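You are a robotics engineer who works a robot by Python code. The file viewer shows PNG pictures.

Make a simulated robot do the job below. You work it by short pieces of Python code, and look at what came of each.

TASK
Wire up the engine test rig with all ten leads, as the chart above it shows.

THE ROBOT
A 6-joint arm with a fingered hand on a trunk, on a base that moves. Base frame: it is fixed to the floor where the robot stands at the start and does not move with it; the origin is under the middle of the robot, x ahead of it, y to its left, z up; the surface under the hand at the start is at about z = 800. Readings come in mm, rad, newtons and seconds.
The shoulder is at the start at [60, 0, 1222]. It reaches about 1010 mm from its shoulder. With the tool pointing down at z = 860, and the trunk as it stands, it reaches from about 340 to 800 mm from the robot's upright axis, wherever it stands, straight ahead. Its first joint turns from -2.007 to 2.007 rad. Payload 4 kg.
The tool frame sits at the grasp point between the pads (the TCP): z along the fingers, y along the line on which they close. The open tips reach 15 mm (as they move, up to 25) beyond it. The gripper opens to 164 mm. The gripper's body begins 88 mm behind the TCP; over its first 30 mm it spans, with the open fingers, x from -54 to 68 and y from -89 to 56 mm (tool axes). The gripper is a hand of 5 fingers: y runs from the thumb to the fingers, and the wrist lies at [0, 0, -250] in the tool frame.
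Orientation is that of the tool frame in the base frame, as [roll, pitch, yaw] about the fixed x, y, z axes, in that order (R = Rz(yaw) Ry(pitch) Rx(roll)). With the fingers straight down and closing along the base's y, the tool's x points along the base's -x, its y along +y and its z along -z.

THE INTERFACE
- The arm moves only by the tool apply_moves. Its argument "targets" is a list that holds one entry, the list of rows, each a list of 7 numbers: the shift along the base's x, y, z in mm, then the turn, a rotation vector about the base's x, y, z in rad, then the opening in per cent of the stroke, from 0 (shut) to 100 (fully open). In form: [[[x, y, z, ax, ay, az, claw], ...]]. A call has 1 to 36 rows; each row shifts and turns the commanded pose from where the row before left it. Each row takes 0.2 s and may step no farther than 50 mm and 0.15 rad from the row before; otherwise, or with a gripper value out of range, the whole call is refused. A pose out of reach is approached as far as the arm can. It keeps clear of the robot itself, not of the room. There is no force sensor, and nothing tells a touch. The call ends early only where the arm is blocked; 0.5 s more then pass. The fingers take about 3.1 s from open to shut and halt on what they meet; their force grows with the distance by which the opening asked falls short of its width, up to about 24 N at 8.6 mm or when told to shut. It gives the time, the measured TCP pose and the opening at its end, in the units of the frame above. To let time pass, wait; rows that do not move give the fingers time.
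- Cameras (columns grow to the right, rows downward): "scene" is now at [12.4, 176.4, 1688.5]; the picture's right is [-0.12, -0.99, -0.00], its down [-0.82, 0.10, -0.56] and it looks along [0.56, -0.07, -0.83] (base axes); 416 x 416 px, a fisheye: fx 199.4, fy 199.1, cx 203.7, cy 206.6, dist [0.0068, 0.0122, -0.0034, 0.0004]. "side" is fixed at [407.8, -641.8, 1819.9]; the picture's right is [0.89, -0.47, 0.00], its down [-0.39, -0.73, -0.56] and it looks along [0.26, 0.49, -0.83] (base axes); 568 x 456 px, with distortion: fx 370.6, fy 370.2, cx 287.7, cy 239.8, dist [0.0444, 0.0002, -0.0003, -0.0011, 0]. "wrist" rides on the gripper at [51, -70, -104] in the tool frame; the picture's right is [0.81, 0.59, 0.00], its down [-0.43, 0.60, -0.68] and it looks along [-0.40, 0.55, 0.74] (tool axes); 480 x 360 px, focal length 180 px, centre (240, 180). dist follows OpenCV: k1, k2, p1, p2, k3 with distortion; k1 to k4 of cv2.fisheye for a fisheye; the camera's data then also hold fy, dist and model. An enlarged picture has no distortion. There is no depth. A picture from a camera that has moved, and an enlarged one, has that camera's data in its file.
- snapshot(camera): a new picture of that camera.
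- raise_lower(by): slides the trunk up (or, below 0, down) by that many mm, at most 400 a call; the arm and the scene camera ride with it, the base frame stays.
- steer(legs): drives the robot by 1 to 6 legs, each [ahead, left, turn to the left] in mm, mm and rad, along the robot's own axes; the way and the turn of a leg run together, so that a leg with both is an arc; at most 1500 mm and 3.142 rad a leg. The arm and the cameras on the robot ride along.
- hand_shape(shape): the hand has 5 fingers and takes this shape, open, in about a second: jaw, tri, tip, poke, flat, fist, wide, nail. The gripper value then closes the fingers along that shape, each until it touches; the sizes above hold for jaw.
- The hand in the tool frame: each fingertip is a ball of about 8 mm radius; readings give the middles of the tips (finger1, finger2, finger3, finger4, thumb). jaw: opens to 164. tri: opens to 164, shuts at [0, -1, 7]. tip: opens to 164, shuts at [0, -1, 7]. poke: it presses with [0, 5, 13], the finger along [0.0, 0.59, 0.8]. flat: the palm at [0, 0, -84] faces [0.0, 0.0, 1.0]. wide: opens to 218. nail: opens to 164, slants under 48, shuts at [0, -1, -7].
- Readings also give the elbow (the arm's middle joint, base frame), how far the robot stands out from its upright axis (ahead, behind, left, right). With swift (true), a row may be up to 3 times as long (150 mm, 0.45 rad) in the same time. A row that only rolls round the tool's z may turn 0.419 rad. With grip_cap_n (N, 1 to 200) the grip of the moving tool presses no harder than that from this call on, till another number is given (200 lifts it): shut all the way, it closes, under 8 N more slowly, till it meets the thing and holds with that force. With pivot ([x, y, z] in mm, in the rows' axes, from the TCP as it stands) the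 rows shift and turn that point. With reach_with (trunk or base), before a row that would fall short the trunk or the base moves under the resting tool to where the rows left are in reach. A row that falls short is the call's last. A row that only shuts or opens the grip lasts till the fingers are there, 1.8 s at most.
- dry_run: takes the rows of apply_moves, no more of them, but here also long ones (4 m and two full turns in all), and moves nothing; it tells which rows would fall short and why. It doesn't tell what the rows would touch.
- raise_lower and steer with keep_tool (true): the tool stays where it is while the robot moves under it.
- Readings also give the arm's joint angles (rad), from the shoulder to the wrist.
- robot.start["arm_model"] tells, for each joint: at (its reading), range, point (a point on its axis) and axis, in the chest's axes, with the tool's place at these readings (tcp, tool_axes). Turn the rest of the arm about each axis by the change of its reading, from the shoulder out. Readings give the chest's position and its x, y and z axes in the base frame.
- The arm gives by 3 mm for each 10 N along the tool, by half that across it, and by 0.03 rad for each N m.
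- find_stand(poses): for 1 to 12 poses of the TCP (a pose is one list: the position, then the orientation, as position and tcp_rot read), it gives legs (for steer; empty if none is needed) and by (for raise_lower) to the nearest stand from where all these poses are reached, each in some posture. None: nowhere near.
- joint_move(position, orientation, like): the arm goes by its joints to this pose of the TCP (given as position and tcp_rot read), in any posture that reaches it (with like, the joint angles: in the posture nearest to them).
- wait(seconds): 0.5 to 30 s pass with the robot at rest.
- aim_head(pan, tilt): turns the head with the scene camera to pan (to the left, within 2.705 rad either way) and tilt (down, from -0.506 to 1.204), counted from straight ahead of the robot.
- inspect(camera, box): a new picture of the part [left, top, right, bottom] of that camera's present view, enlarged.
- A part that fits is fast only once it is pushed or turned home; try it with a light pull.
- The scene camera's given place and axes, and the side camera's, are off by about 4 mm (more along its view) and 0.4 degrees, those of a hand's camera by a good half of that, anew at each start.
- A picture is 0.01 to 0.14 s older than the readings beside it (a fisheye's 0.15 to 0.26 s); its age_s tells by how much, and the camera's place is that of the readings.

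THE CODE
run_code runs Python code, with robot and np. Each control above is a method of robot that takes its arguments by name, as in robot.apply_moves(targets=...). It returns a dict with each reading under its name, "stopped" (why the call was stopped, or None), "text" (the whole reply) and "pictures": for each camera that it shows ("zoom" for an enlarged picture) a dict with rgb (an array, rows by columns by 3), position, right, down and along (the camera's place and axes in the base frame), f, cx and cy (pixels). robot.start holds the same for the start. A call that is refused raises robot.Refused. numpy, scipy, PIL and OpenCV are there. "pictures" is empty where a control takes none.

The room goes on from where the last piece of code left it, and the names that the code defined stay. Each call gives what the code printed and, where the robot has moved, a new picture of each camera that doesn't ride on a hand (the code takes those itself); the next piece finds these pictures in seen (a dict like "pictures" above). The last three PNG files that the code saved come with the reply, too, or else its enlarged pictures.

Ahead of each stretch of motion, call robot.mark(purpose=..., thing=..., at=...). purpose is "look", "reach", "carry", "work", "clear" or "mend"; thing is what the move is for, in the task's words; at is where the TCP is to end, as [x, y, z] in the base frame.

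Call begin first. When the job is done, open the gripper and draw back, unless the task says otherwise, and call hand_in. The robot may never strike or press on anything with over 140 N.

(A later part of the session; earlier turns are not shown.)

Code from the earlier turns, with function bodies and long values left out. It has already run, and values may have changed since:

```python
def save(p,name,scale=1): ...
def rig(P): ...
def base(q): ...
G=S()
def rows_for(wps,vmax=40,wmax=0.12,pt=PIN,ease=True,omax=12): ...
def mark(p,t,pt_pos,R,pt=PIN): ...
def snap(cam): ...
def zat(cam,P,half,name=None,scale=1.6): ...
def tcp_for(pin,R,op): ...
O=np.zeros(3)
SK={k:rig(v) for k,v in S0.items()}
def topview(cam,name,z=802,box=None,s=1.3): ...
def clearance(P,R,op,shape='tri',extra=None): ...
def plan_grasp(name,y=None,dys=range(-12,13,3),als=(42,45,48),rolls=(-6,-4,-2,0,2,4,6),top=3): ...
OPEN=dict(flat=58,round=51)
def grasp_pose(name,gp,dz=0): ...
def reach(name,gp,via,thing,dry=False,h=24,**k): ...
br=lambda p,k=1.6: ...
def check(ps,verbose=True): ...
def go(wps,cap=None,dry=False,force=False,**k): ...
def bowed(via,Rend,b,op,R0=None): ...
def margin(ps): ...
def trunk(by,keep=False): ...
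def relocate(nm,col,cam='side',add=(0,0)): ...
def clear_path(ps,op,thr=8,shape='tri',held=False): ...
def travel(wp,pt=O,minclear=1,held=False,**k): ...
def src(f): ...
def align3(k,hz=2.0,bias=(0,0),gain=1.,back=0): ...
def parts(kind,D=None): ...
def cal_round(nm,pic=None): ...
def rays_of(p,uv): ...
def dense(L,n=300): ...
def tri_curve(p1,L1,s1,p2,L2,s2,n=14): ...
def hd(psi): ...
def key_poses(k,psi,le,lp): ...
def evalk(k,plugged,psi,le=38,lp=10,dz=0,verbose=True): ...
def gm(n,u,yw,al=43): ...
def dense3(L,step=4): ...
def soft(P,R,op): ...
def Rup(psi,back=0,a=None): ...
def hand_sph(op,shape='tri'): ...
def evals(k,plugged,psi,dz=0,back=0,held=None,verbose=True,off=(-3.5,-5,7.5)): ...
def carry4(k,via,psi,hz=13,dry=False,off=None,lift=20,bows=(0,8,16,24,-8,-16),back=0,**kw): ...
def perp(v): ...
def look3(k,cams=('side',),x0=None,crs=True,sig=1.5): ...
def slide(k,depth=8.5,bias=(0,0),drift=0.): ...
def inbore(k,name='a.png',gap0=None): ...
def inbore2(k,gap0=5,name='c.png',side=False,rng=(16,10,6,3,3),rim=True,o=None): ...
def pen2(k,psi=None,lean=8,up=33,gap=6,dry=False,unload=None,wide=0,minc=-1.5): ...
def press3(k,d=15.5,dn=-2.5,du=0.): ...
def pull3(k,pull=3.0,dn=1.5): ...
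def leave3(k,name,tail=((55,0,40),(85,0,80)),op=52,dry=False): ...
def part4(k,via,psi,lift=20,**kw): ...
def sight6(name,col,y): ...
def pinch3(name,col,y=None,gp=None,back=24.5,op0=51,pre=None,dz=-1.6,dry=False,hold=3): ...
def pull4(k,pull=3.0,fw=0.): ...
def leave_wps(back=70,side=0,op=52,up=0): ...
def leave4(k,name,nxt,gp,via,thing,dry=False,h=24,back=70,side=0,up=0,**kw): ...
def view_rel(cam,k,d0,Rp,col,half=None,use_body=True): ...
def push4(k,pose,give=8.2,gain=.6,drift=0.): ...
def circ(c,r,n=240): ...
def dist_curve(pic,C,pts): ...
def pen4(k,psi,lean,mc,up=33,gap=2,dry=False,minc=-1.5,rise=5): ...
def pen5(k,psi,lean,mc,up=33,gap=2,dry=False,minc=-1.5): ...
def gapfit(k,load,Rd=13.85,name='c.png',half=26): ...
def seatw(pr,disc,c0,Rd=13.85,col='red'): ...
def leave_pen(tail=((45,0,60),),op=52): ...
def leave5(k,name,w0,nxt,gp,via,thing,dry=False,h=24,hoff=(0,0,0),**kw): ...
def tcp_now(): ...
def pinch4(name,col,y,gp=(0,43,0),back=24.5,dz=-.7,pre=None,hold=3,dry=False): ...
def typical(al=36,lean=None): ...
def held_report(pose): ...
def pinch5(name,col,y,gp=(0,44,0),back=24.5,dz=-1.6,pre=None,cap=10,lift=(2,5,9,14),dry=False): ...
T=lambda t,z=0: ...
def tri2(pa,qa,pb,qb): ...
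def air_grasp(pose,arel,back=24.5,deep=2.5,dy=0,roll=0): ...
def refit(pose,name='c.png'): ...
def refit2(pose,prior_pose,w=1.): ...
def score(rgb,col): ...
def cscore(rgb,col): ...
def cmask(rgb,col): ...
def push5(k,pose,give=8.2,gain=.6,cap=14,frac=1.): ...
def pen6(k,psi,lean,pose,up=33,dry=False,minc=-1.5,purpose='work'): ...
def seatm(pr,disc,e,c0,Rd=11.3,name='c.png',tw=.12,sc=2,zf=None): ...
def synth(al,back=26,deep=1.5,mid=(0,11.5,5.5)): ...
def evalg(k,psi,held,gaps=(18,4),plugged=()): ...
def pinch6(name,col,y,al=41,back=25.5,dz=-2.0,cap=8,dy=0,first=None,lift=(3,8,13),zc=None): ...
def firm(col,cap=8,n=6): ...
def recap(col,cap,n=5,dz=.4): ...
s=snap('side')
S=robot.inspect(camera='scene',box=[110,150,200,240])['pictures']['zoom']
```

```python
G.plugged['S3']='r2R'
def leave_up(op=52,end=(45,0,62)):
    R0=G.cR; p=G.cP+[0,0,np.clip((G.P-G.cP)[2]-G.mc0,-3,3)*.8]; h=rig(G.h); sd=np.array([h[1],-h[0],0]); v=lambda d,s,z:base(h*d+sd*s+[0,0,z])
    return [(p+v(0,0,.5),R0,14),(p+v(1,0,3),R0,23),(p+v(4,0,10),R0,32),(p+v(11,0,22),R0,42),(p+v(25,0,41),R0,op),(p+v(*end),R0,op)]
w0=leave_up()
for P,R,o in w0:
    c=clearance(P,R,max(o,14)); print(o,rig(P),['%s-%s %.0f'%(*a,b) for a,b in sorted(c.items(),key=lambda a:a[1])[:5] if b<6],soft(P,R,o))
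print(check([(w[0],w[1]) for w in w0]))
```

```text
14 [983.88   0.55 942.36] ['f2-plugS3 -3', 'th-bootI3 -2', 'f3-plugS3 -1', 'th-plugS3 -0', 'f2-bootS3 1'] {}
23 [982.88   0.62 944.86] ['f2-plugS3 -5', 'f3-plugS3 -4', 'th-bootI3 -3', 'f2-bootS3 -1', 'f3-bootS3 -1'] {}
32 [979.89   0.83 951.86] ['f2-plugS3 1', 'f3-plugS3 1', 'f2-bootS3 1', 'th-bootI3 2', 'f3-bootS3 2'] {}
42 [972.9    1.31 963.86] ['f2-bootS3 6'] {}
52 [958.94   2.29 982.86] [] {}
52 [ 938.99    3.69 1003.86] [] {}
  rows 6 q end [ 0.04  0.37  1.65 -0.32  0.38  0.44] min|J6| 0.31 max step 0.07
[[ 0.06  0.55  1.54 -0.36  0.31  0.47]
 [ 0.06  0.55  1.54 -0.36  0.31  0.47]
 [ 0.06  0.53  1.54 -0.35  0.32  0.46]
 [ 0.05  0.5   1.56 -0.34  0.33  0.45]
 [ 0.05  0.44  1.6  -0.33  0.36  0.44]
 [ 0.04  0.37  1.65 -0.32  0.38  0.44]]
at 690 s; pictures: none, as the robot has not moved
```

```python
mark('clear',G.thing,w0[-1][0]+[0,0,170],w0[-1][1],O)
go(w0,pt=O,omax=11.5,cap=200)
trunk(170)
G.lying['kL']=(560,412,np.radians(147),'round')
y=relocate('kL','dark',add=(2.6,1)); print(y,np.degrees(y[3]))
S=zat('side',base([997,0,930]),60); save(br(S,1.3),'s.png',1.4)
S=zat('side',base([600,380,808]),60); save(br(S,1.3),'w.png',1.4)
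```

```text
t 691.9 stopped None | tcp rig [ 937.28    2.62 1004.6 ] meas-cmd [-1.7  -1.07  0.74] rot [-2.8  4.7  6.2] w 50.6 q [ 0.05  0.36  1.66 -0.3   0.38  0.41]
   tips [[112.9, -37.3, -10.4], [18.9, 26.9, 6.5], [-18.8, 28.0, 6.3], [-113.1, -37.0, -11.0], [0.0, -33.7, 7.0]]
t 694.5 stopped None | tcp rig [ 936.94    2.26 1173.5 ] meas-cmd [-2.05 -1.42 -0.36] rot [-2.8  4.7  6.2] w 51.0 q [ 0.05  0.36  1.66 -0.3   0.39  0.41]
   tips [[112.9, -37.3, -10.4], [20.2, 26.7, 6.7], [-19.5, 26.9, 6.8], [-113.1, -37.0, -11.0], [0.0, -33.7, 7.0]]
  chest [ 166.45  -54.31 1177.4 ]
  plug [563.21 412.31 809.1 ] yaw deg 148.1 res 0.21 n 62
[563.21 412.31 809.1    2.58] 148.09078831984328
at 695 s; pictures: scene, side, c.png, s.png, w.png
```

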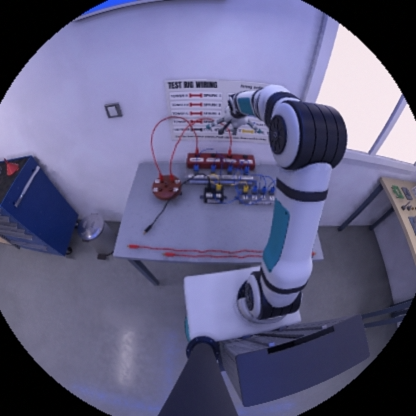

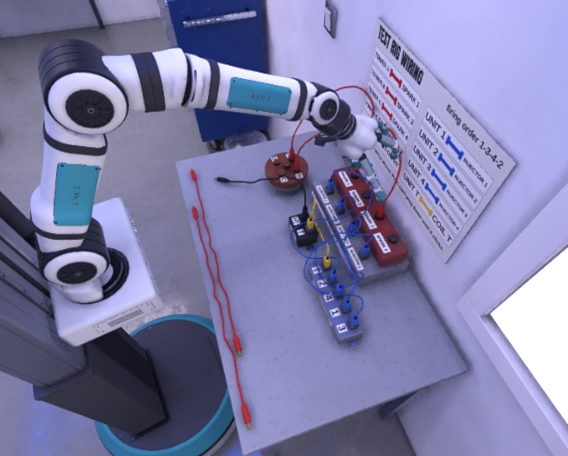

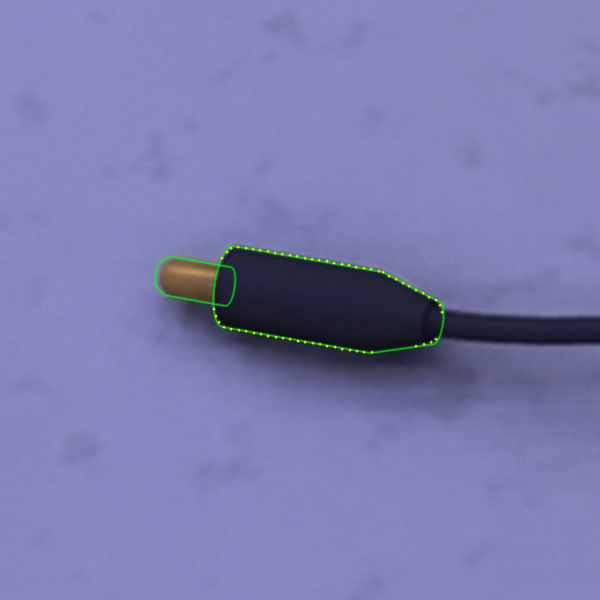

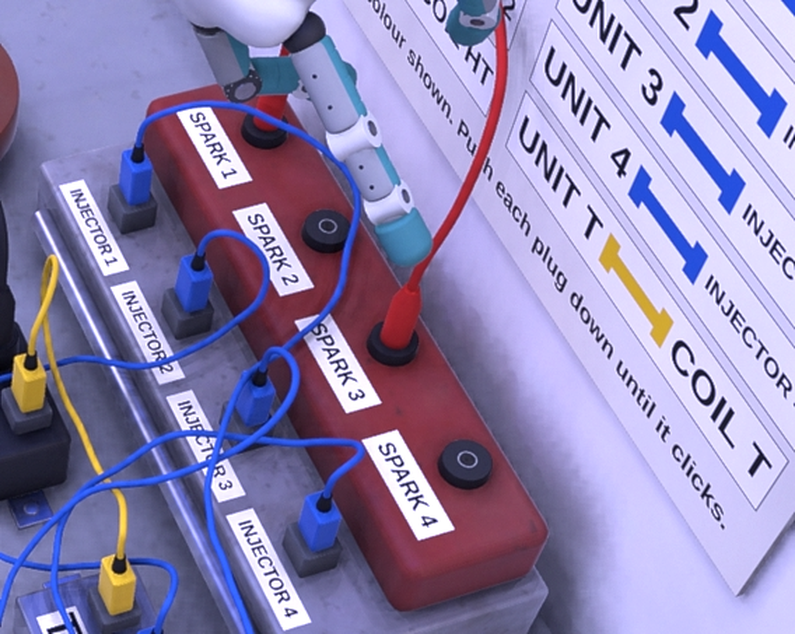

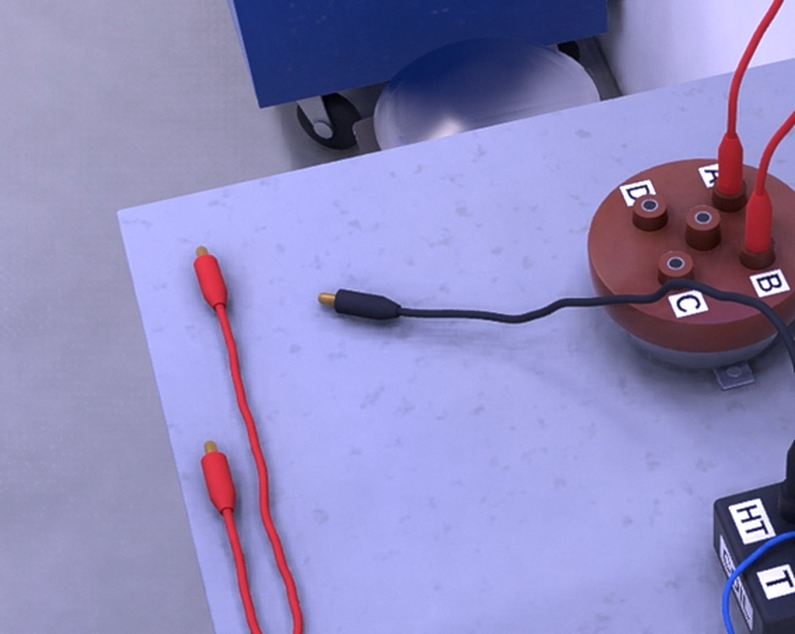

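```python
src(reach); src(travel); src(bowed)
s=snap('wrist'); save(br(s,1.3),'w.png',2)
S=zat('side',base([950,50,1150]),110); save(br(S,1.2),'s.png',1.4)
gp=plan_grasp('kL'); print(gp)
```

```text
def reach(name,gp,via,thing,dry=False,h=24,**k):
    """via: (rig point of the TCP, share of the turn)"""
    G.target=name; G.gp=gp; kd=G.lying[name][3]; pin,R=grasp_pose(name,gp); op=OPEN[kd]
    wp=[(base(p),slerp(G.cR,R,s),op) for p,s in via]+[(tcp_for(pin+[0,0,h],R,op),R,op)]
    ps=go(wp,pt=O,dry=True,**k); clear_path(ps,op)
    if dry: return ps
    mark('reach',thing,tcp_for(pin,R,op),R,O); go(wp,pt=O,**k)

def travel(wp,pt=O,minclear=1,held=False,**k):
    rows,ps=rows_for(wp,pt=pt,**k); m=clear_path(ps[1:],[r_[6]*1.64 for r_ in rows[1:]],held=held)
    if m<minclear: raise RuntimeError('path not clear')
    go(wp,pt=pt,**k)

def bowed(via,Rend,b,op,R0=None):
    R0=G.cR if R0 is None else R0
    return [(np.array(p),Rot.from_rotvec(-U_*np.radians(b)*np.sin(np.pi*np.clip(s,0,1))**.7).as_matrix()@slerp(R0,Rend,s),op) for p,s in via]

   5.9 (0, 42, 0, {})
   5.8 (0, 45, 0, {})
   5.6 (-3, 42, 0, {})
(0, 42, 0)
at 695 s; pictures: w.png, s.png
```

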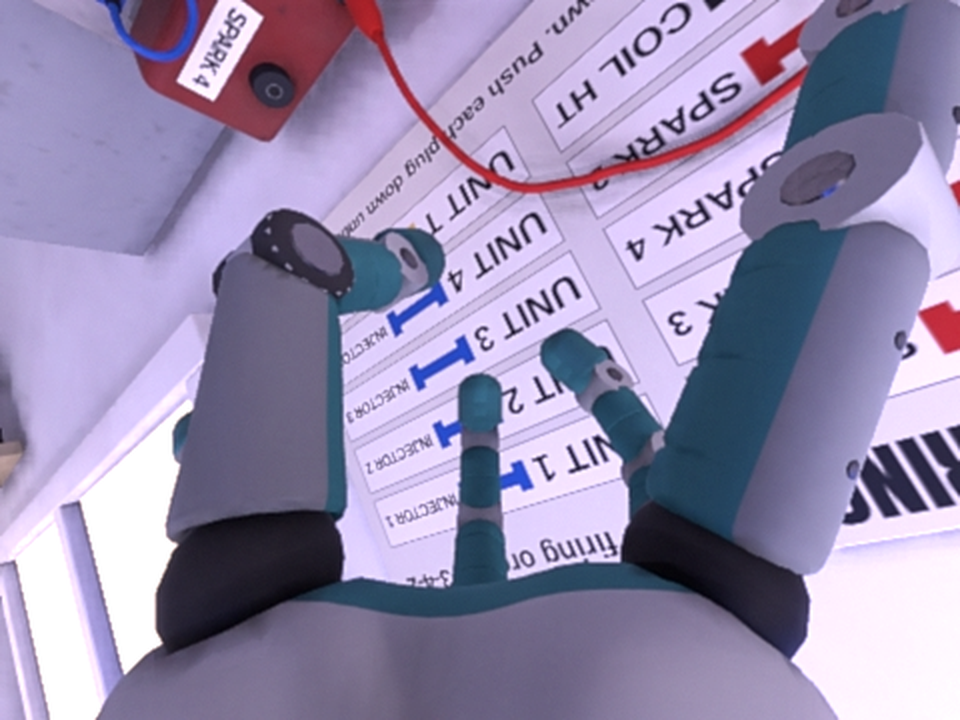

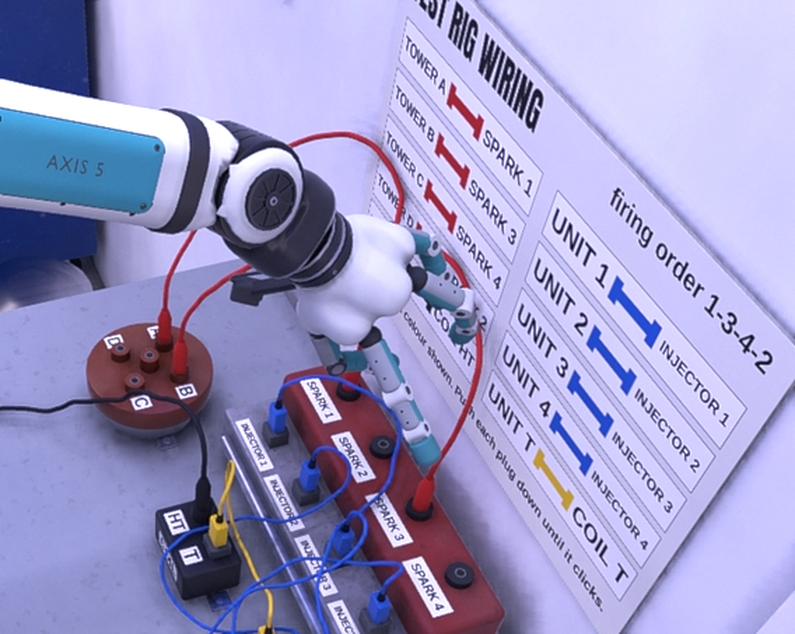

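```python
def reach5(name,gp,via,thing,dry=False,h=24,bows=(0,8,-8,16,-16,24,-24),hoff=(0,0,0),**kw):
    G.target=name; G.gp=gp; op=OPEN['round']; pin,R=grasp_pose(name,gp); pin=pin+base(hoff); best=None
    for b in bows:
        w1=bowed([(base(p),s) for p,s in via],R,b,op)+[(tcp_for(pin+[0,0,h],R,op),R,op)]
        rows,ps=rows_for(w1,pt=O,**kw); m,j6,st=margin(ps); sc=min(m,.1)*3+min(j6,.2)-max(st-.2,0)-abs(b)*.001
        if best is None or sc>best[0]: best=(sc,b,w1,ps,(m,j6,st))
    _,b,w1,ps,mg=best; m=clear_path(ps,op,thr=10); qs=check(ps); print('  bow',b,'margin',np.round(mg,2),'soft',[(i,s) for i,s in enumerate(soft(P,R_,50) for P,R_ in ps) if s])
    if dry or G.problem or m<0: print('  not run'); return ps,qs
    G.thing=thing; mark('reach',thing,tcp_for(pin,R,op),R,O); go(w1,pt=O,**kw); G.penmode=False
ps,qs=reach5('kL',(0,43,0),[((800,80,1130),.25),((650,270,1000),.7),((592,385,880),.97)],'black lead',dry=True)
print(np.round(qs,2))
```

```text
rows 18 q end [-0.46  1.07  1.37  0.8   1.22  0.68] min|J6| 0.42 max step 0.11
  bow 0 margin [0.19 0.42 0.11] soft []
  not run
[[ 0.03  0.34  1.68 -0.3   0.42  0.44]
 [ 0.    0.3   1.73 -0.26  0.5   0.45]
 [-0.03  0.26  1.77 -0.21  0.58  0.47]
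 [-0.07  0.24  1.8  -0.16  0.66  0.5 ]
 [-0.1   0.24  1.81 -0.11  0.74  0.53]
 [-0.14  0.25  1.81 -0.06  0.82  0.56]
 [-0.18  0.28  1.8   0.01  0.88  0.59]
 [-0.22  0.32  1.79  0.07  0.93  0.62]
 [-0.25  0.37  1.77  0.15  0.98  0.65]
 [-0.29  0.43  1.75  0.23  1.02  0.67]
 [-0.32  0.5   1.72  0.31  1.05  0.68]
 [-0.34  0.58  1.68  0.39  1.09  0.69]
 [-0.36  0.67  1.63  0.48  1.11  0.69]
 [-0.38  0.77  1.57  0.56  1.15  0.68]
 [-0.4   0.88  1.5   0.65  1.18  0.68]
 [-0.42  0.99  1.42  0.73  1.22  0.68]
 [-0.45  1.05  1.39  0.78  1.22  0.68]
 [-0.46  1.07  1.37  0.8   1.22  0.68]]
at 695 s; pictures: none, as the robot has not moved
```

```python
reach5('kL',(0,43,0),[((800,80,1130),.25),((650,270,1000),.7),((592,385,880),.97)],'black lead for MID TOWER - COIL HT')
n,u,yw,_=G.lying['kL']; y,pitch=sight6('kL','dark',np.array([n,u,808.5,yw])); G.y=y
s=snap('wrist'); save(br(s,1.3),'w.png',2)
S=zat('side',base([610,380,830]),60); save(br(S,1.3),'s.png',1.4)
```

```text
rows 18 q end [-0.46  1.07  1.37  0.8   1.22  0.68] min|J6| 0.42 max step 0.11
  bow 0 margin [0.19 0.42 0.11] soft []
  rows 18 q end [-0.46  1.07  1.37  0.8   1.22  0.68] min|J6| 0.42 max step 0.11
t 698.6 stopped None | tcp rig [570.74 405.56 857.3 ] meas-cmd [-4.53 -1.86  0.71] rot [ 8.5 -1.4  1.8] w 50.5 q [-0.46  1.06  1.39  0.81  1.22  0.66]
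   tips [[112.9, -37.3, -10.4], [20.2, 26.7, 6.7], [-19.5, 26.9, 6.8], [-113.1, -37.0, -11.0], [0.3, -33.2, 6.9]]
  face [570.36 411.9  809.02] yaw 144.2 pitch -2.7 axis height at the pinch 810.2 (np.float64(0.08), 191)
at 699 s; pictures: scene, side, c.png, w.png, s.png
```

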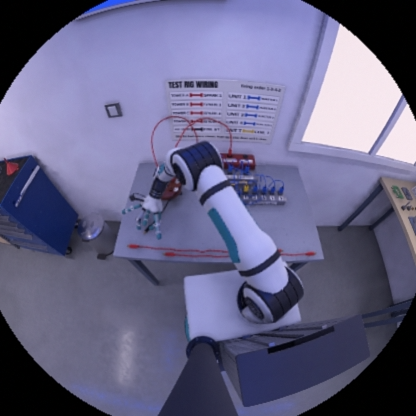

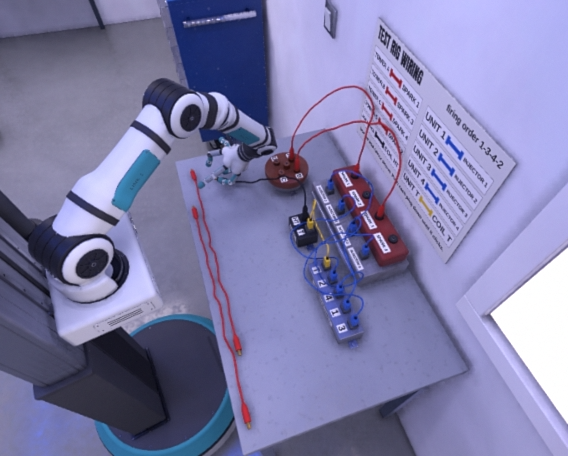

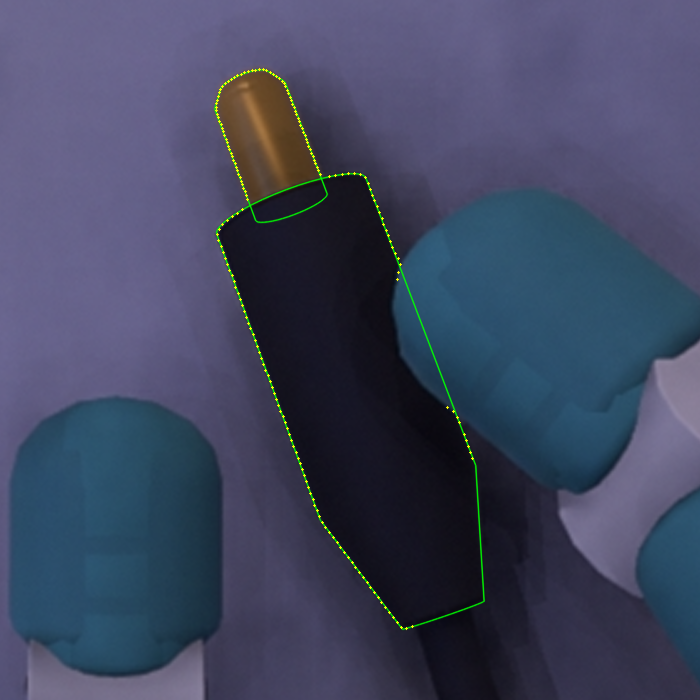

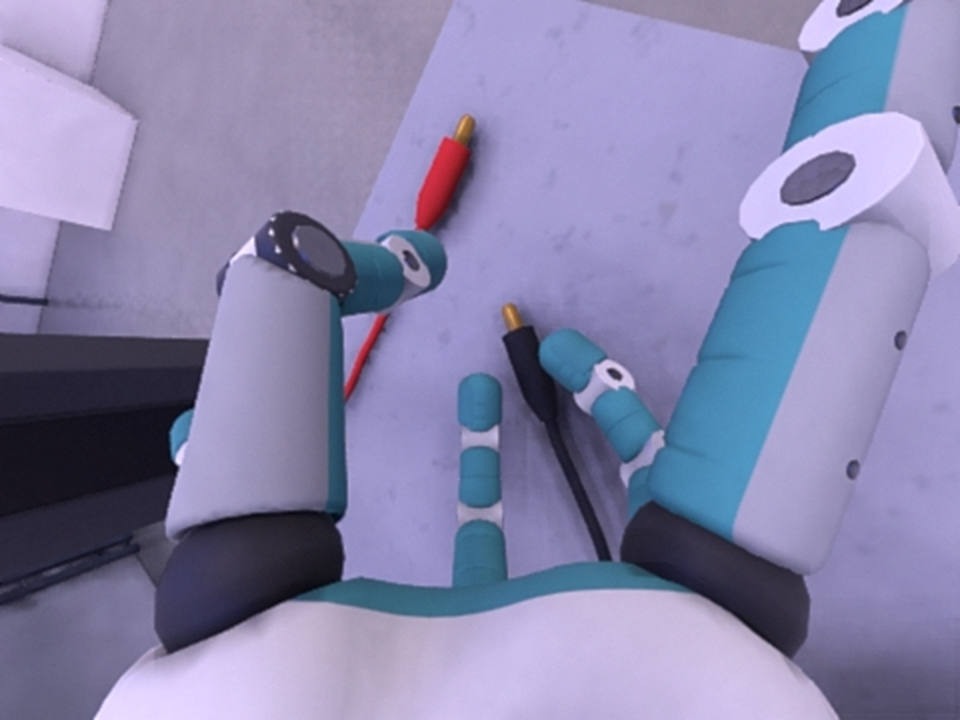

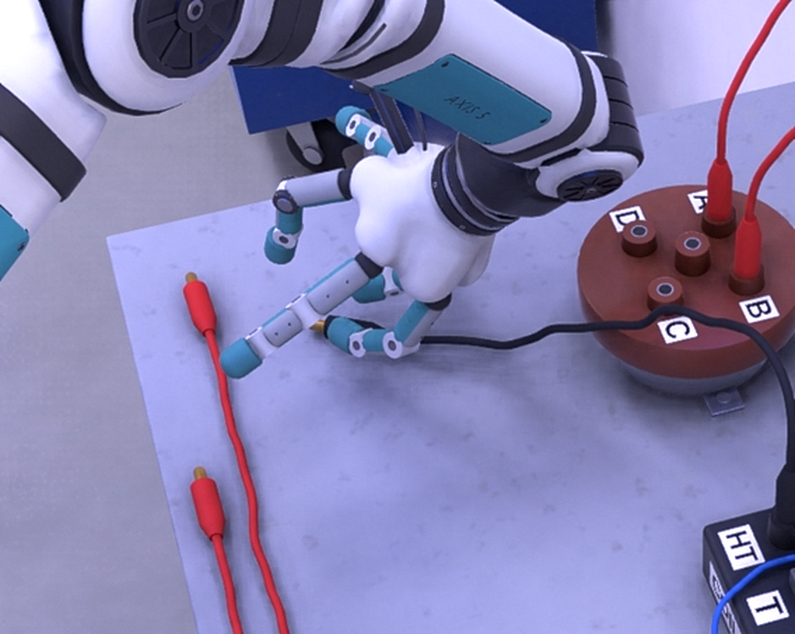

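```python
for al in (36,42,47):
    print(al)
    for psi in (-20,-10,0,10): evalg('M',psi,synth(al),gaps=(18,4,0))
for al in (36,42,47):
    print(al)
    for psi in (-20,-10,0): evalg('C',psi,synth(al),gaps=(18,4,0),plugged=('M',))
    for psi in (-30,-15,0,10): evalg('D',psi,synth(al),gaps=(18,4,0),plugged=('M','C'))
```

```text
36
M psi -20 ['f2-bootA 6'] margin 0.67 [-0.93  0.72  1.84] {}
M psi -10 [] margin 0.82 [-1.03  0.58  1.78] {}
M psi 0 [] margin 0.89 [-1.14  0.44  1.73] {}
M psi 10 [] margin 0.83 [-1.26  0.31  1.67] {'th-blk': 2}
42
M psi -20 [] margin 0.65 [-1.11  0.76  2.02] {}
M psi -10 [] margin 0.79 [-1.27  0.61  2.02] {}
M psi 0 [] margin 0.84 [-1.46  0.48  2.06] {}
M psi 10 [] margin 0.77 [-1.73  0.35  2.15] {'th-blk': 0}
47
M psi -20 [] margin 0.61 [-1.24  0.8   2.15] {}
M psi -10 [] margin 0.75 [-1.43  0.66  2.2 ] {}
M psi 0 [] margin 0.72 [-1.68  0.54  2.28] {}
M psi 10 [] margin 0.57 [-2.    0.43  2.43] {'th-blk': -2}
36
C psi -20 ['f2-plugM 3', 'f2-bootM 5'] margin 0.73 [-1.02  0.67  1.96] {'f3-blk': 5, 'th-blk': -8}
C psi -10 ['f2-plugM 6'] margin 0.82 [-1.16  0.54  1.93] {'f3-blk': 4, 'th-blk': -8}
C psi 0 [] margin 0.74 [-1.32  0.41  1.91] {'f3-blk': 2, 'f2-blk': 5, 'th-blk': -4}
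D psi -30 [] margin 0.50 [-0.83  0.9   1.94] {}
D psi -15 [] margin 0.71 [-0.97  0.69  1.86] {}
D psi 0 [] margin 0.89 [-1.14  0.48  1.79] {}
D psi 10 ['f3-plugM 6'] margin 0.82 [-1.28  0.35  1.75] {}
42
C psi -20 ['f2-plugM 5', 'f1-cap 7'] margin 0.68 [-1.2   0.72  2.14] {'f3-blk': 5, 'th-blk': -8}
C psi -10 ['f1-cap 7'] margin 0.78 [-1.39  0.59  2.17] {'f3-blk': 5, 'th-blk': -8}
C psi 0 [] margin 0.70 [-1.63  0.47  2.24] {'f3-blk': 4, 'f2-blk': 6, 'th-blk': -4}
D psi -30 [] margin 0.46 [-0.96  0.94  2.06] {}
D psi -15 [] margin 0.68 [-1.16  0.72  2.05] {}
D psi 0 [] margin 0.84 [-1.43  0.52  2.09] {}
D psi 10 [] margin 0.77 [-1.69  0.39  2.17] {}
47
C psi -20 ['f1-cap 4', 'f2-plugM 6'] margin 0.63 [-1.32  0.78  2.27] {'f3-blk': 5, 'th-blk': -7}
C psi -10 ['f1-cap 4'] margin 0.66 [-1.54  0.66  2.34] {'f3-blk': 5, 'th-blk': -9}
C psi 0 ['f1-cap 5'] margin 0.56 [-1.82  0.55  2.45] {'f3-blk': 5, 'f2-blk': 6, 'th-blk': -3}
D psi -30 [] margin 0.42 [-1.05  0.99  2.15] {}
D psi -15 [] margin 0.64 [-1.29  0.77  2.19] {}
D psi 0 ['f4-cap 7'] margin 0.71 [-1.62  0.58  2.29] {}
D psi 10 ['f4-cap 4'] margin 0.58 [-1.93  0.47  2.42] {}
at 699 s; pictures: none, as the robot has not moved
```

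```python
pose=pinch6('kL','dark',y,al=42,back=25.5,dz=-2.0,cap=8)
s=snap('wrist'); save(br(s,1.5),'w.png',2)
```

```text
near: {'f3-table': (-2.1, 4), 'f2-table': (-2.1, 4)}
t 706.0 stopped None | tcp rig [581.34 401.14 838.1 ] meas-cmd [-3.38 -0.39 -1.04] rot [6.9 1.  3.9] w 30.1 q [-0.43  1.09  1.4   0.85  1.2   0.65]
   tips [[89.8, -28.9, 5.5], [14.2, 15.0, 4.5], [-14.2, 14.5, 5.1], [-89.6, -29.4, 5.1], [0.3, -15.6, 2.7]]
  held: face [ 1.08 -3.68 25.05] alpha,lean,roll [35.97  1.    0.  ] | pinch behind face 27.2 off axis [-0.61  3.02 -0.  ] (np.float64(0.11), 206)
  face [568.2  414.78 825.22] tips in plug [array([ 13.6,   3. , -27.4]), array([-14.8,   3. , -27.1]), array([ -0.6, -22.8, -11.1])]
at 706 s; pictures: scene, side, a.png, c.png, w.png
```

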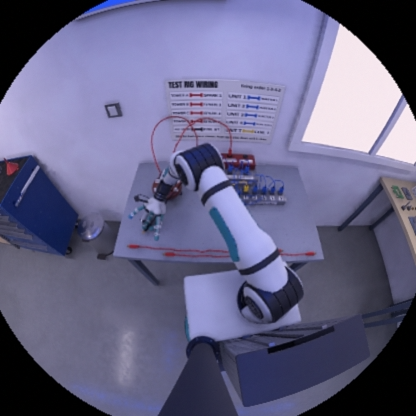

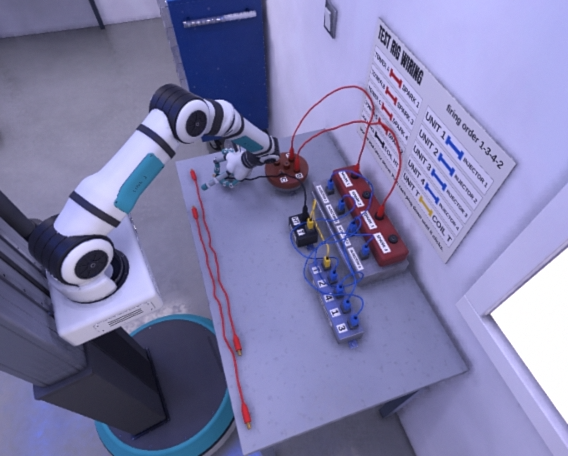

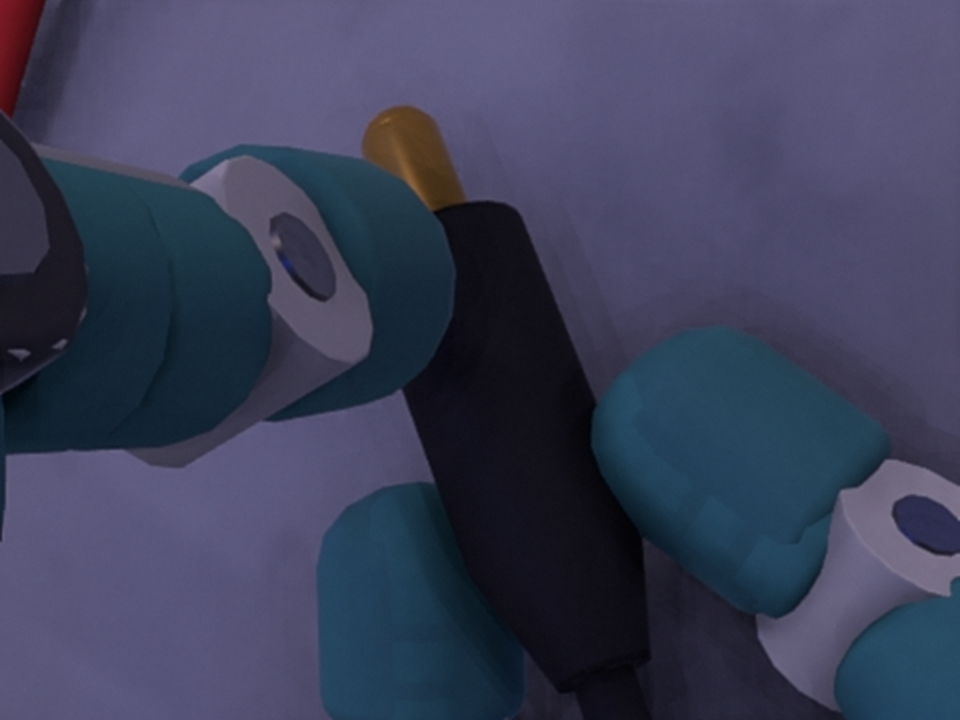

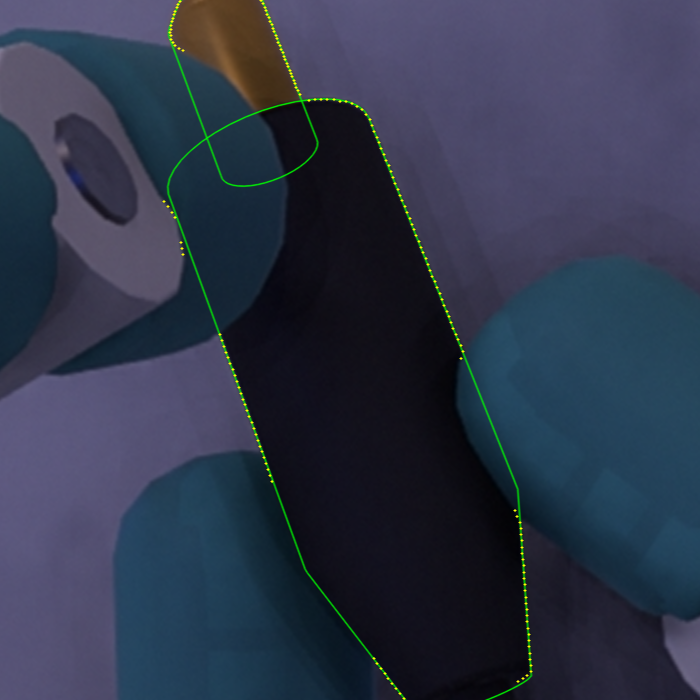

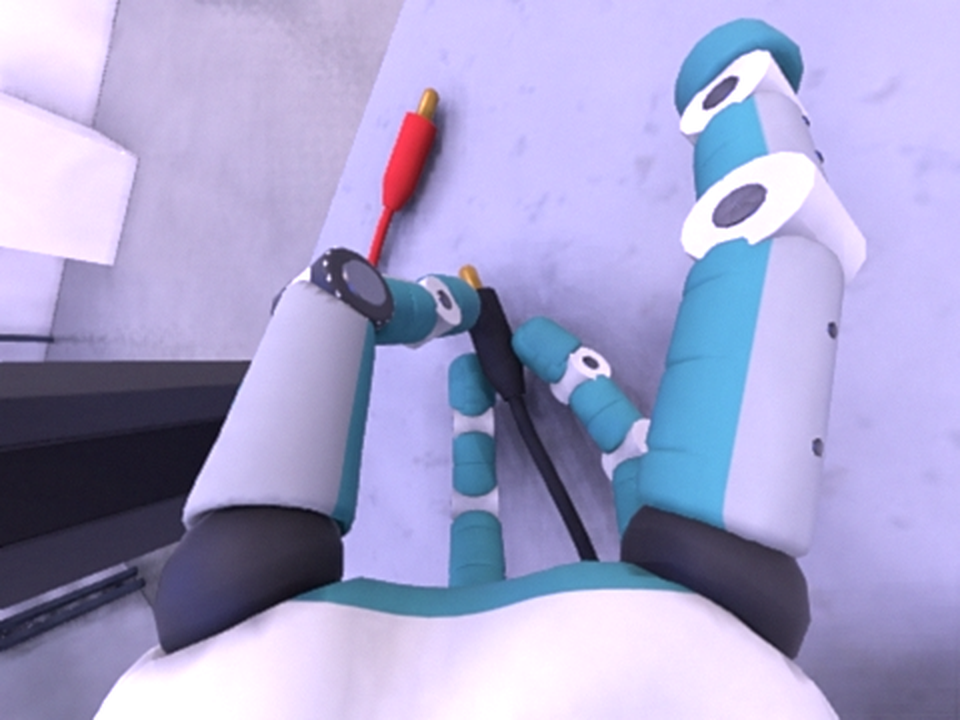

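```python
mark('carry',G.thing,base(SK['M'])+[0,0,25],G.cR,O)
pose=firm('dark',cap=8)
```

```text
t 707.4 stopped None | tcp rig [581.23 399.91 843.8 ] meas-cmd [-3.49 -1.62  0.26] rot [7.2 3.2 2.9] w 30.1 q [-0.43  1.08  1.4   0.85  1.2   0.65]
   tips [[89.8, -28.9, 5.5], [15.5, 14.2, 4.5], [-14.2, 14.5, 5.1], [-89.0, -28.5, 5.6], [0.3, -15.6, 2.7]]
  held: face [ 1.03 -3.57 25.27] alpha,lean,roll [35.53  0.18 -0.01] | pinch behind face 27.1 off axis [-0.29  2.69 -0.  ] (np.float64(0.11), 197)
  face [568.07 414.81 829.43] tips in plug [array([ 14.6,   2.4, -27.2]), array([-15.1,   3. , -27. ]), array([ -0.7, -22.9, -11.4])]
at 708 s; pictures: scene, side, a.png, c.png
```

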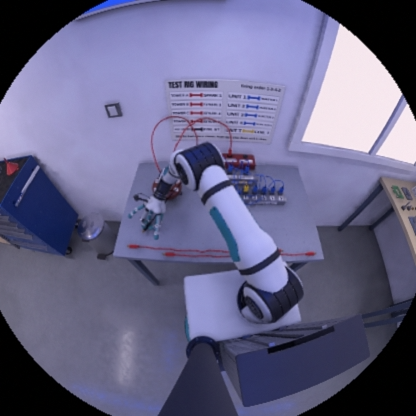

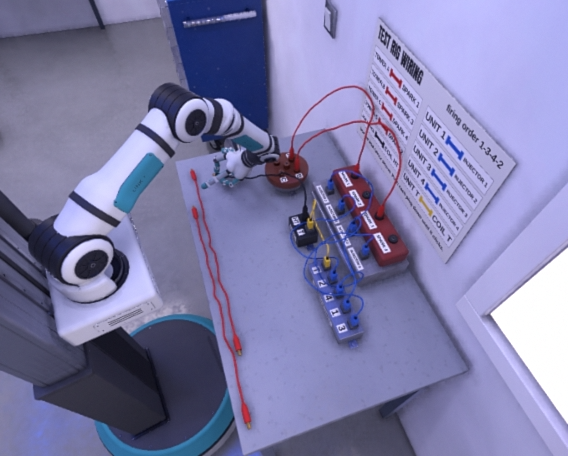

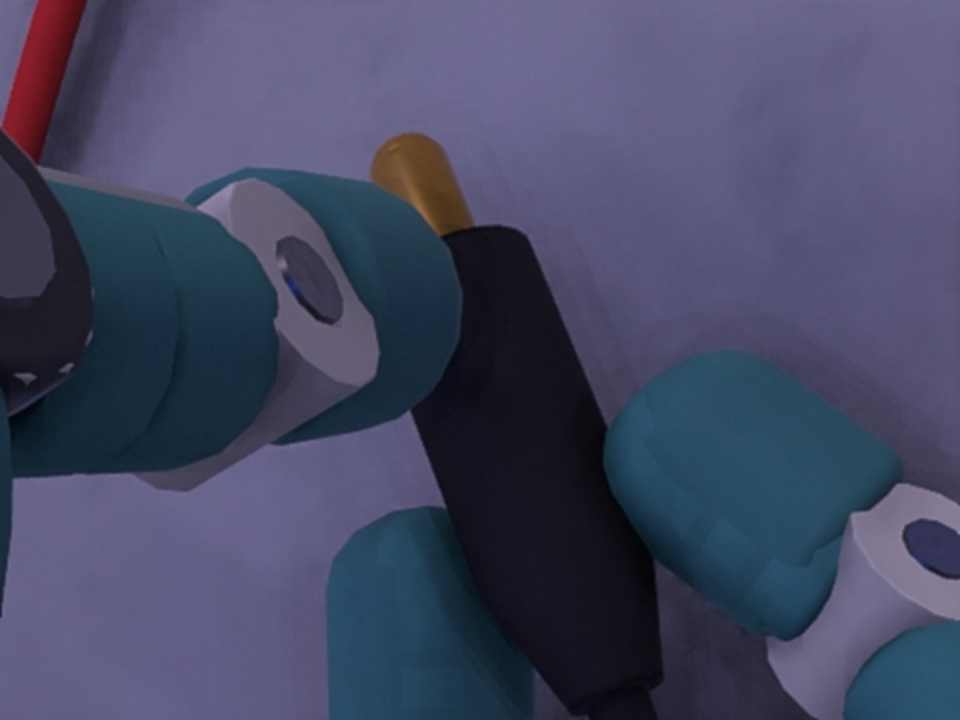

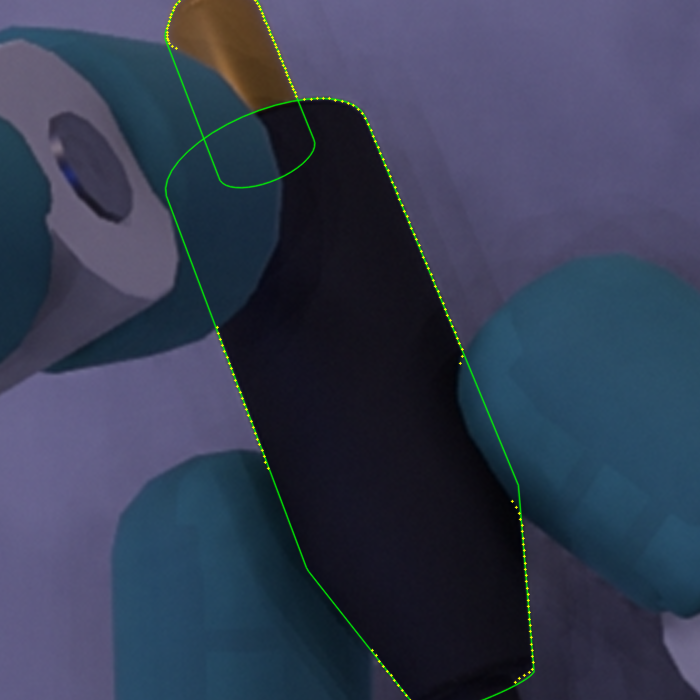

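```python
pose=recap('dark',13,n=5,dz=1.5)
```

```text
t 710.8 stopped None | tcp rig [582.37 400.39 850.8 ] meas-cmd [-2.35 -1.14 -0.24] rot [7.2 3.2 2.9] w 26.8 q [-0.43  1.07  1.41  0.85  1.2   0.66]
   tips [[89.8, -28.9, 5.5], [14.2, 10.4, 3.3], [-13.5, 10.6, 4.3], [-89.0, -28.5, 5.6], [0.3, -8.9, -0.5]]
  held: face [ 1.09 -8.66 23.53] alpha,lean,roll [37.73  0.59  0.17] | pinch behind face 27.3 off axis [-0.44  3.08 -0.  ] (np.float64(0.12), 204)
  face [566.41 416.05 841.89] tips in plug [array([ 13.4,   2.7, -27.5]), array([-14.3,   3.5, -27.1]), array([ -0.6, -14.9, -18.9])]
at 711 s; pictures: scene, side, a.png, c.png
```

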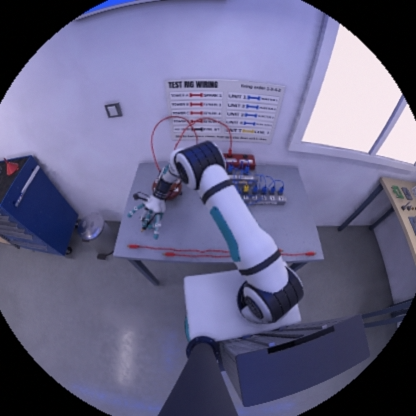

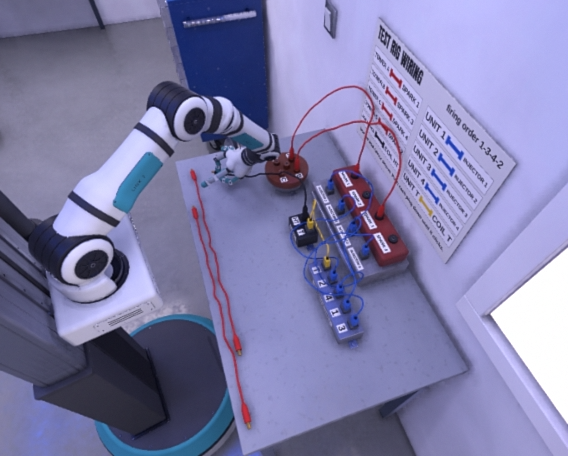

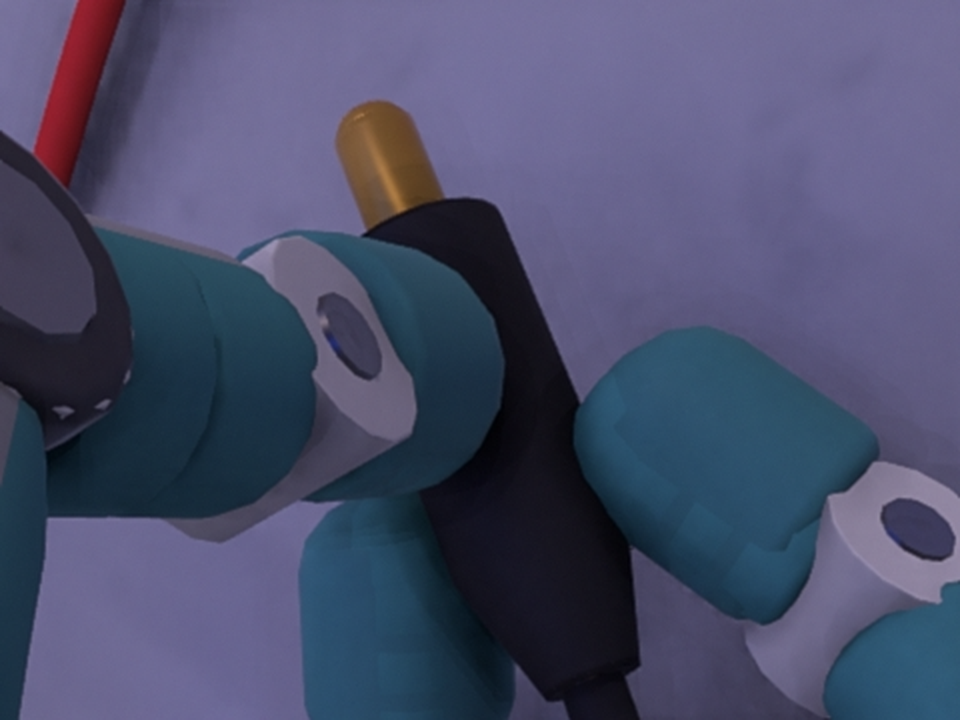

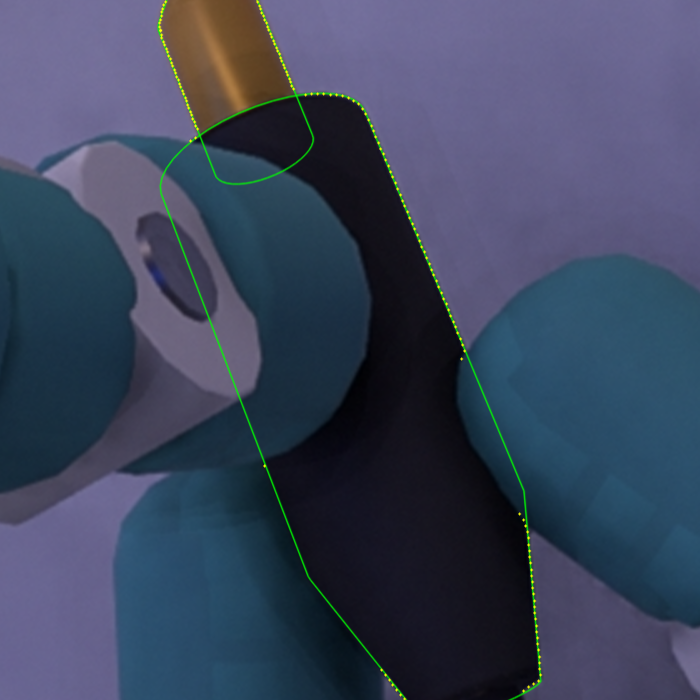

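```python
via=[((610,402,925),.3),((705,368,975),.72),((790,335,945),1.)]
ps=carry4('M',via,-8,hz=13,off=(-2.2,-3.8,7.3),lift=20,dry=True,wmax=.1)
print(np.round(G.qs,2))
```

```text
bow 0 margin 0.22 min|J6| 0.59 step 0.18
  rows 19 q end [-0.61  0.76  1.62 -1.06  0.59  1.75] min|J6| 0.59 max step 0.18
  soft []
  not run
[[-0.44  1.02  1.43  0.82  1.2   0.69]
 [-0.46  0.94  1.47  0.76  1.16  0.72]
 [-0.47  0.88  1.49  0.68  1.12  0.76]
 [-0.48  0.83  1.49  0.6   1.09  0.8 ]
 [-0.49  0.79  1.49  0.51  1.06  0.84]
 [-0.5   0.75  1.49  0.42  1.03  0.87]
 [-0.52  0.71  1.5   0.33  1.    0.91]
 [-0.54  0.68  1.51  0.24  0.97  0.96]
 [-0.56  0.65  1.52  0.14  0.94  1.  ]
 [-0.57  0.62  1.53  0.03  0.9   1.05]
 [-0.59  0.61  1.54 -0.07  0.87  1.1 ]
 [-0.6   0.59  1.56 -0.19  0.83  1.16]
 [-0.62  0.59  1.58 -0.32  0.79  1.23]
 [-0.62  0.6   1.6  -0.46  0.74  1.31]
 [-0.62  0.61  1.62 -0.62  0.69  1.41]
 [-0.62  0.64  1.64 -0.8   0.66  1.54]
 [-0.62  0.68  1.65 -0.98  0.63  1.68]
 [-0.61  0.74  1.62 -1.03  0.6   1.72]
 [-0.61  0.76  1.62 -1.06  0.59  1.75]]
at 711 s; pictures: none, as the robot has not moved
```

```python
carry4('M',via,-8,hz=13,off=(-2.2,-3.8,7.3),lift=20,wmax=.1)
look3('M'); held_report(G.pose)
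s=snap('wrist'); save(br(s,1.3),'w.png',2)
```

```text
bow 0 margin 0.22 min|J6| 0.59 step 0.18
  rows 19 q end [-0.61  0.76  1.62 -1.06  0.59  1.75] min|J6| 0.59 max step 0.18
  soft []
  rows 19 q end [-0.61  0.76  1.62 -1.06  0.59  1.75] min|J6| 0.59 max step 0.18
t 715.0 stopped None | tcp rig [794.24 330.7  939.2 ] meas-cmd [-2.37 -0.52 -0.72] rot [-4.9  5.6  6.4] w 26.7 q [-0.61  0.76  1.62 -1.06  0.59  1.75]
   tips [[89.8, -28.9, 5.5], [14.2, 10.4, 3.3], [-13.5, 9.4, 2.4], [-89.0, -28.5, 5.6], [0.3, -8.9, -0.5]]
  held: face [ 1.03 -9.18 23.63] alpha,lean,roll [39.85  1.04  0.31] | pinch behind face 28.2 off axis [-0.17  1.33  0.  ] (np.float64(0.19), 189)
   side moves it by [-0.57 -0.53] sigma [0.3  0.28] edges 44 0 rim 40
  wrist alone [-5.82  1.64 11.93] rim 40 prior [-3.87  0.55 10.51] | tip - hole [-4.38  0.9  10.96] misfit 0.5 tilt n,u [-2.37  0.44] off [ 1.08 -4.67  8.92]
  face [803.71 330.92 915.57] tips in plug [array([ 13.7,   1.9, -27.9]), array([-14. ,   0.7, -28.5]), array([ -0.5, -15.2, -18.7])]
at 715 s; pictures: scene, side, c.png, a.png, w.png
```

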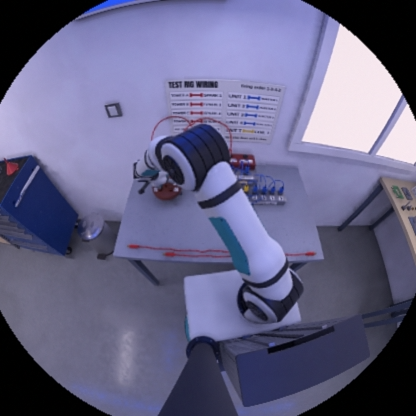

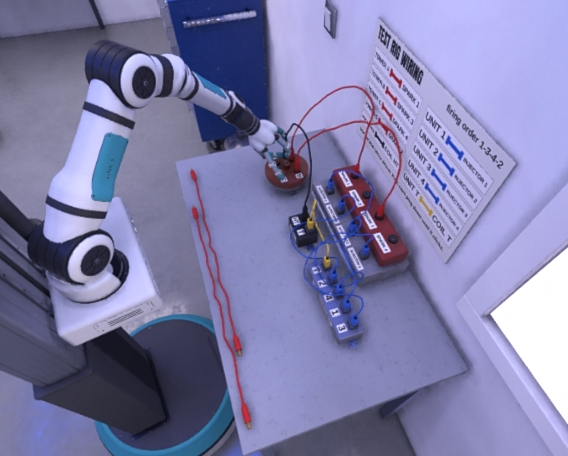

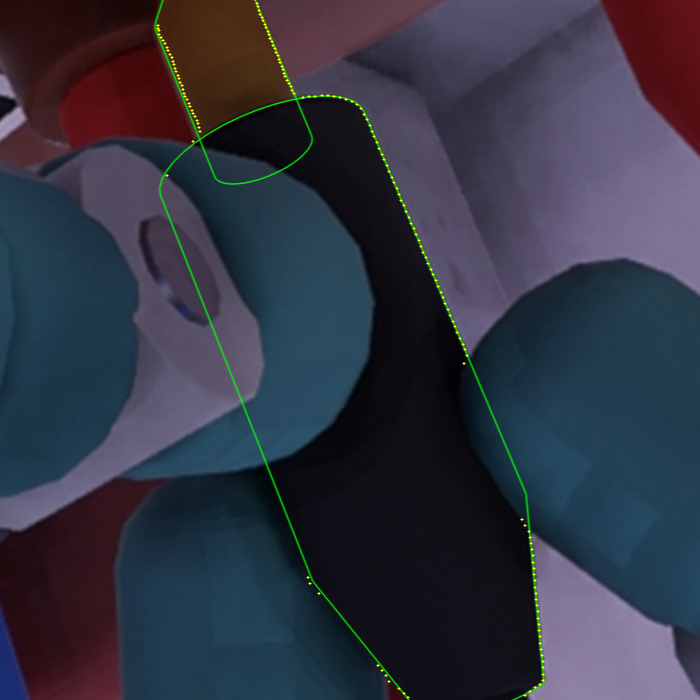

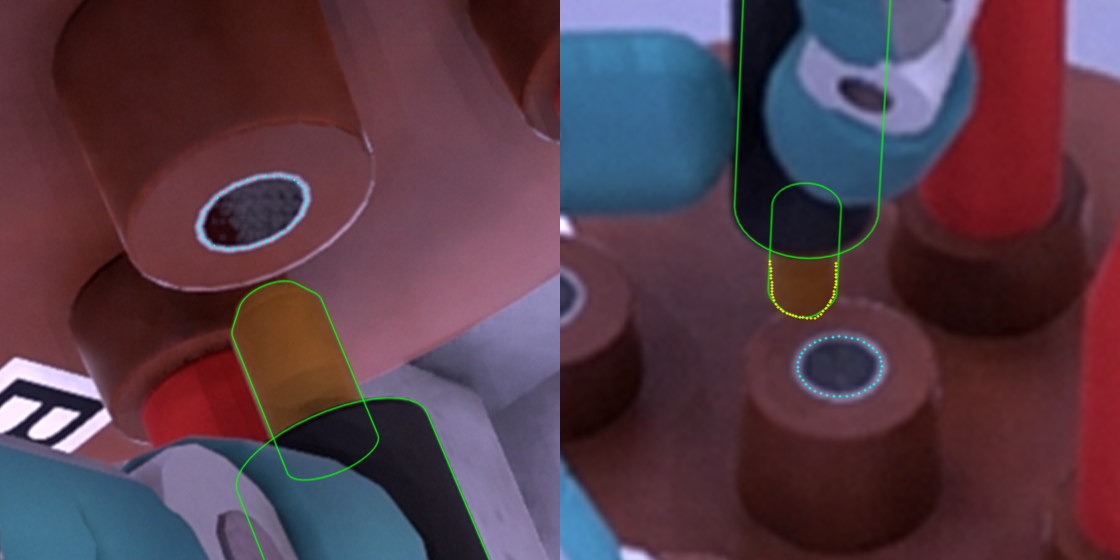

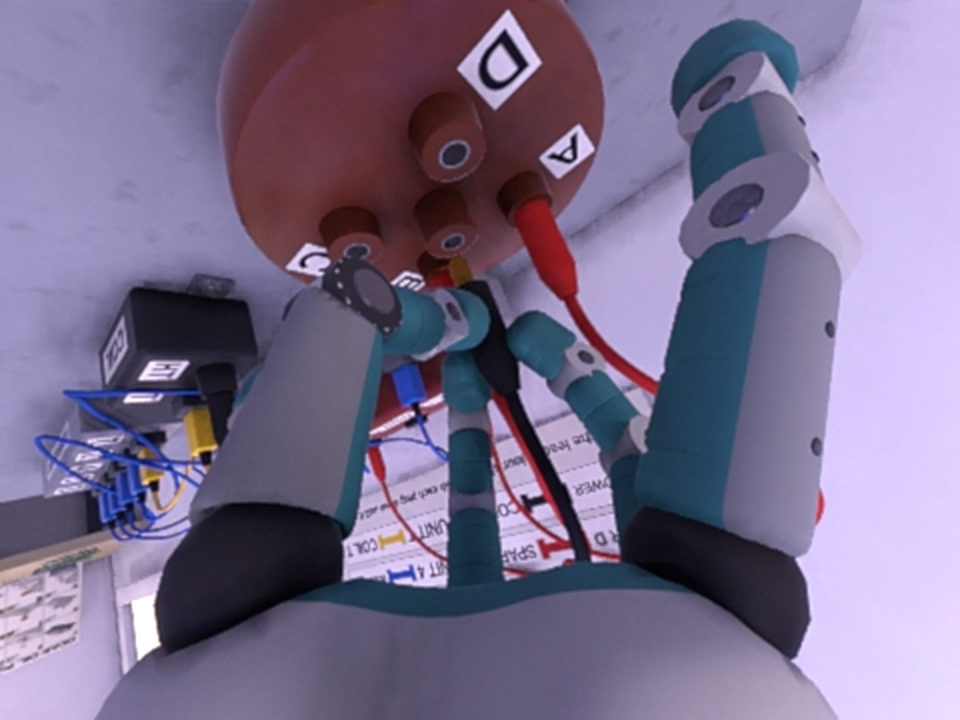

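```python
align3('M',hz=3,bias=(-.5,0))
look3('M',crs=False); held_report(G.pose)
```

```text
t 715.9 stopped None | tcp rig [796.22 328.38 931.  ] meas-cmd [-2.66 -2.24 -0.65] rot [3.2 7.5 5.9] w 26.7 q [-0.61  0.77  1.64 -1.16  0.58  1.86]
   tips [[89.8, -28.9, 5.5], [14.2, 10.4, 3.3], [-13.5, 9.4, 2.4], [-89.0, -28.5, 5.6], [0.3, -8.9, -0.5]]
  held: face [ 1.02 -9.16 23.55] alpha,lean,roll [39.39  0.85  0.21] | pinch behind face 28.1 off axis [-0.24  1.59  0.  ] (np.float64(0.16), 203)
   side moves it by [-0.33 -0.36] sigma [0.28 0.27] edges 43 0 rim 29
  wrist alone [ 0.51 -1.62  3.54] rim 36 prior [-0.19 -1.24  3.99] | tip - hole [-0.49 -1.01  4.26] misfit 0.3 tilt n,u [0.33 0.23] off [ 1.08 -3.41  7.71]
  face [806.9  330.32 907.67] tips in plug [array([ 13.6,   2.2, -27.9]), array([-14.1,   1. , -28.3]), array([ -0.5, -15.1, -18.8])]
at 716 s; pictures: scene, side, c.png, a.png
```

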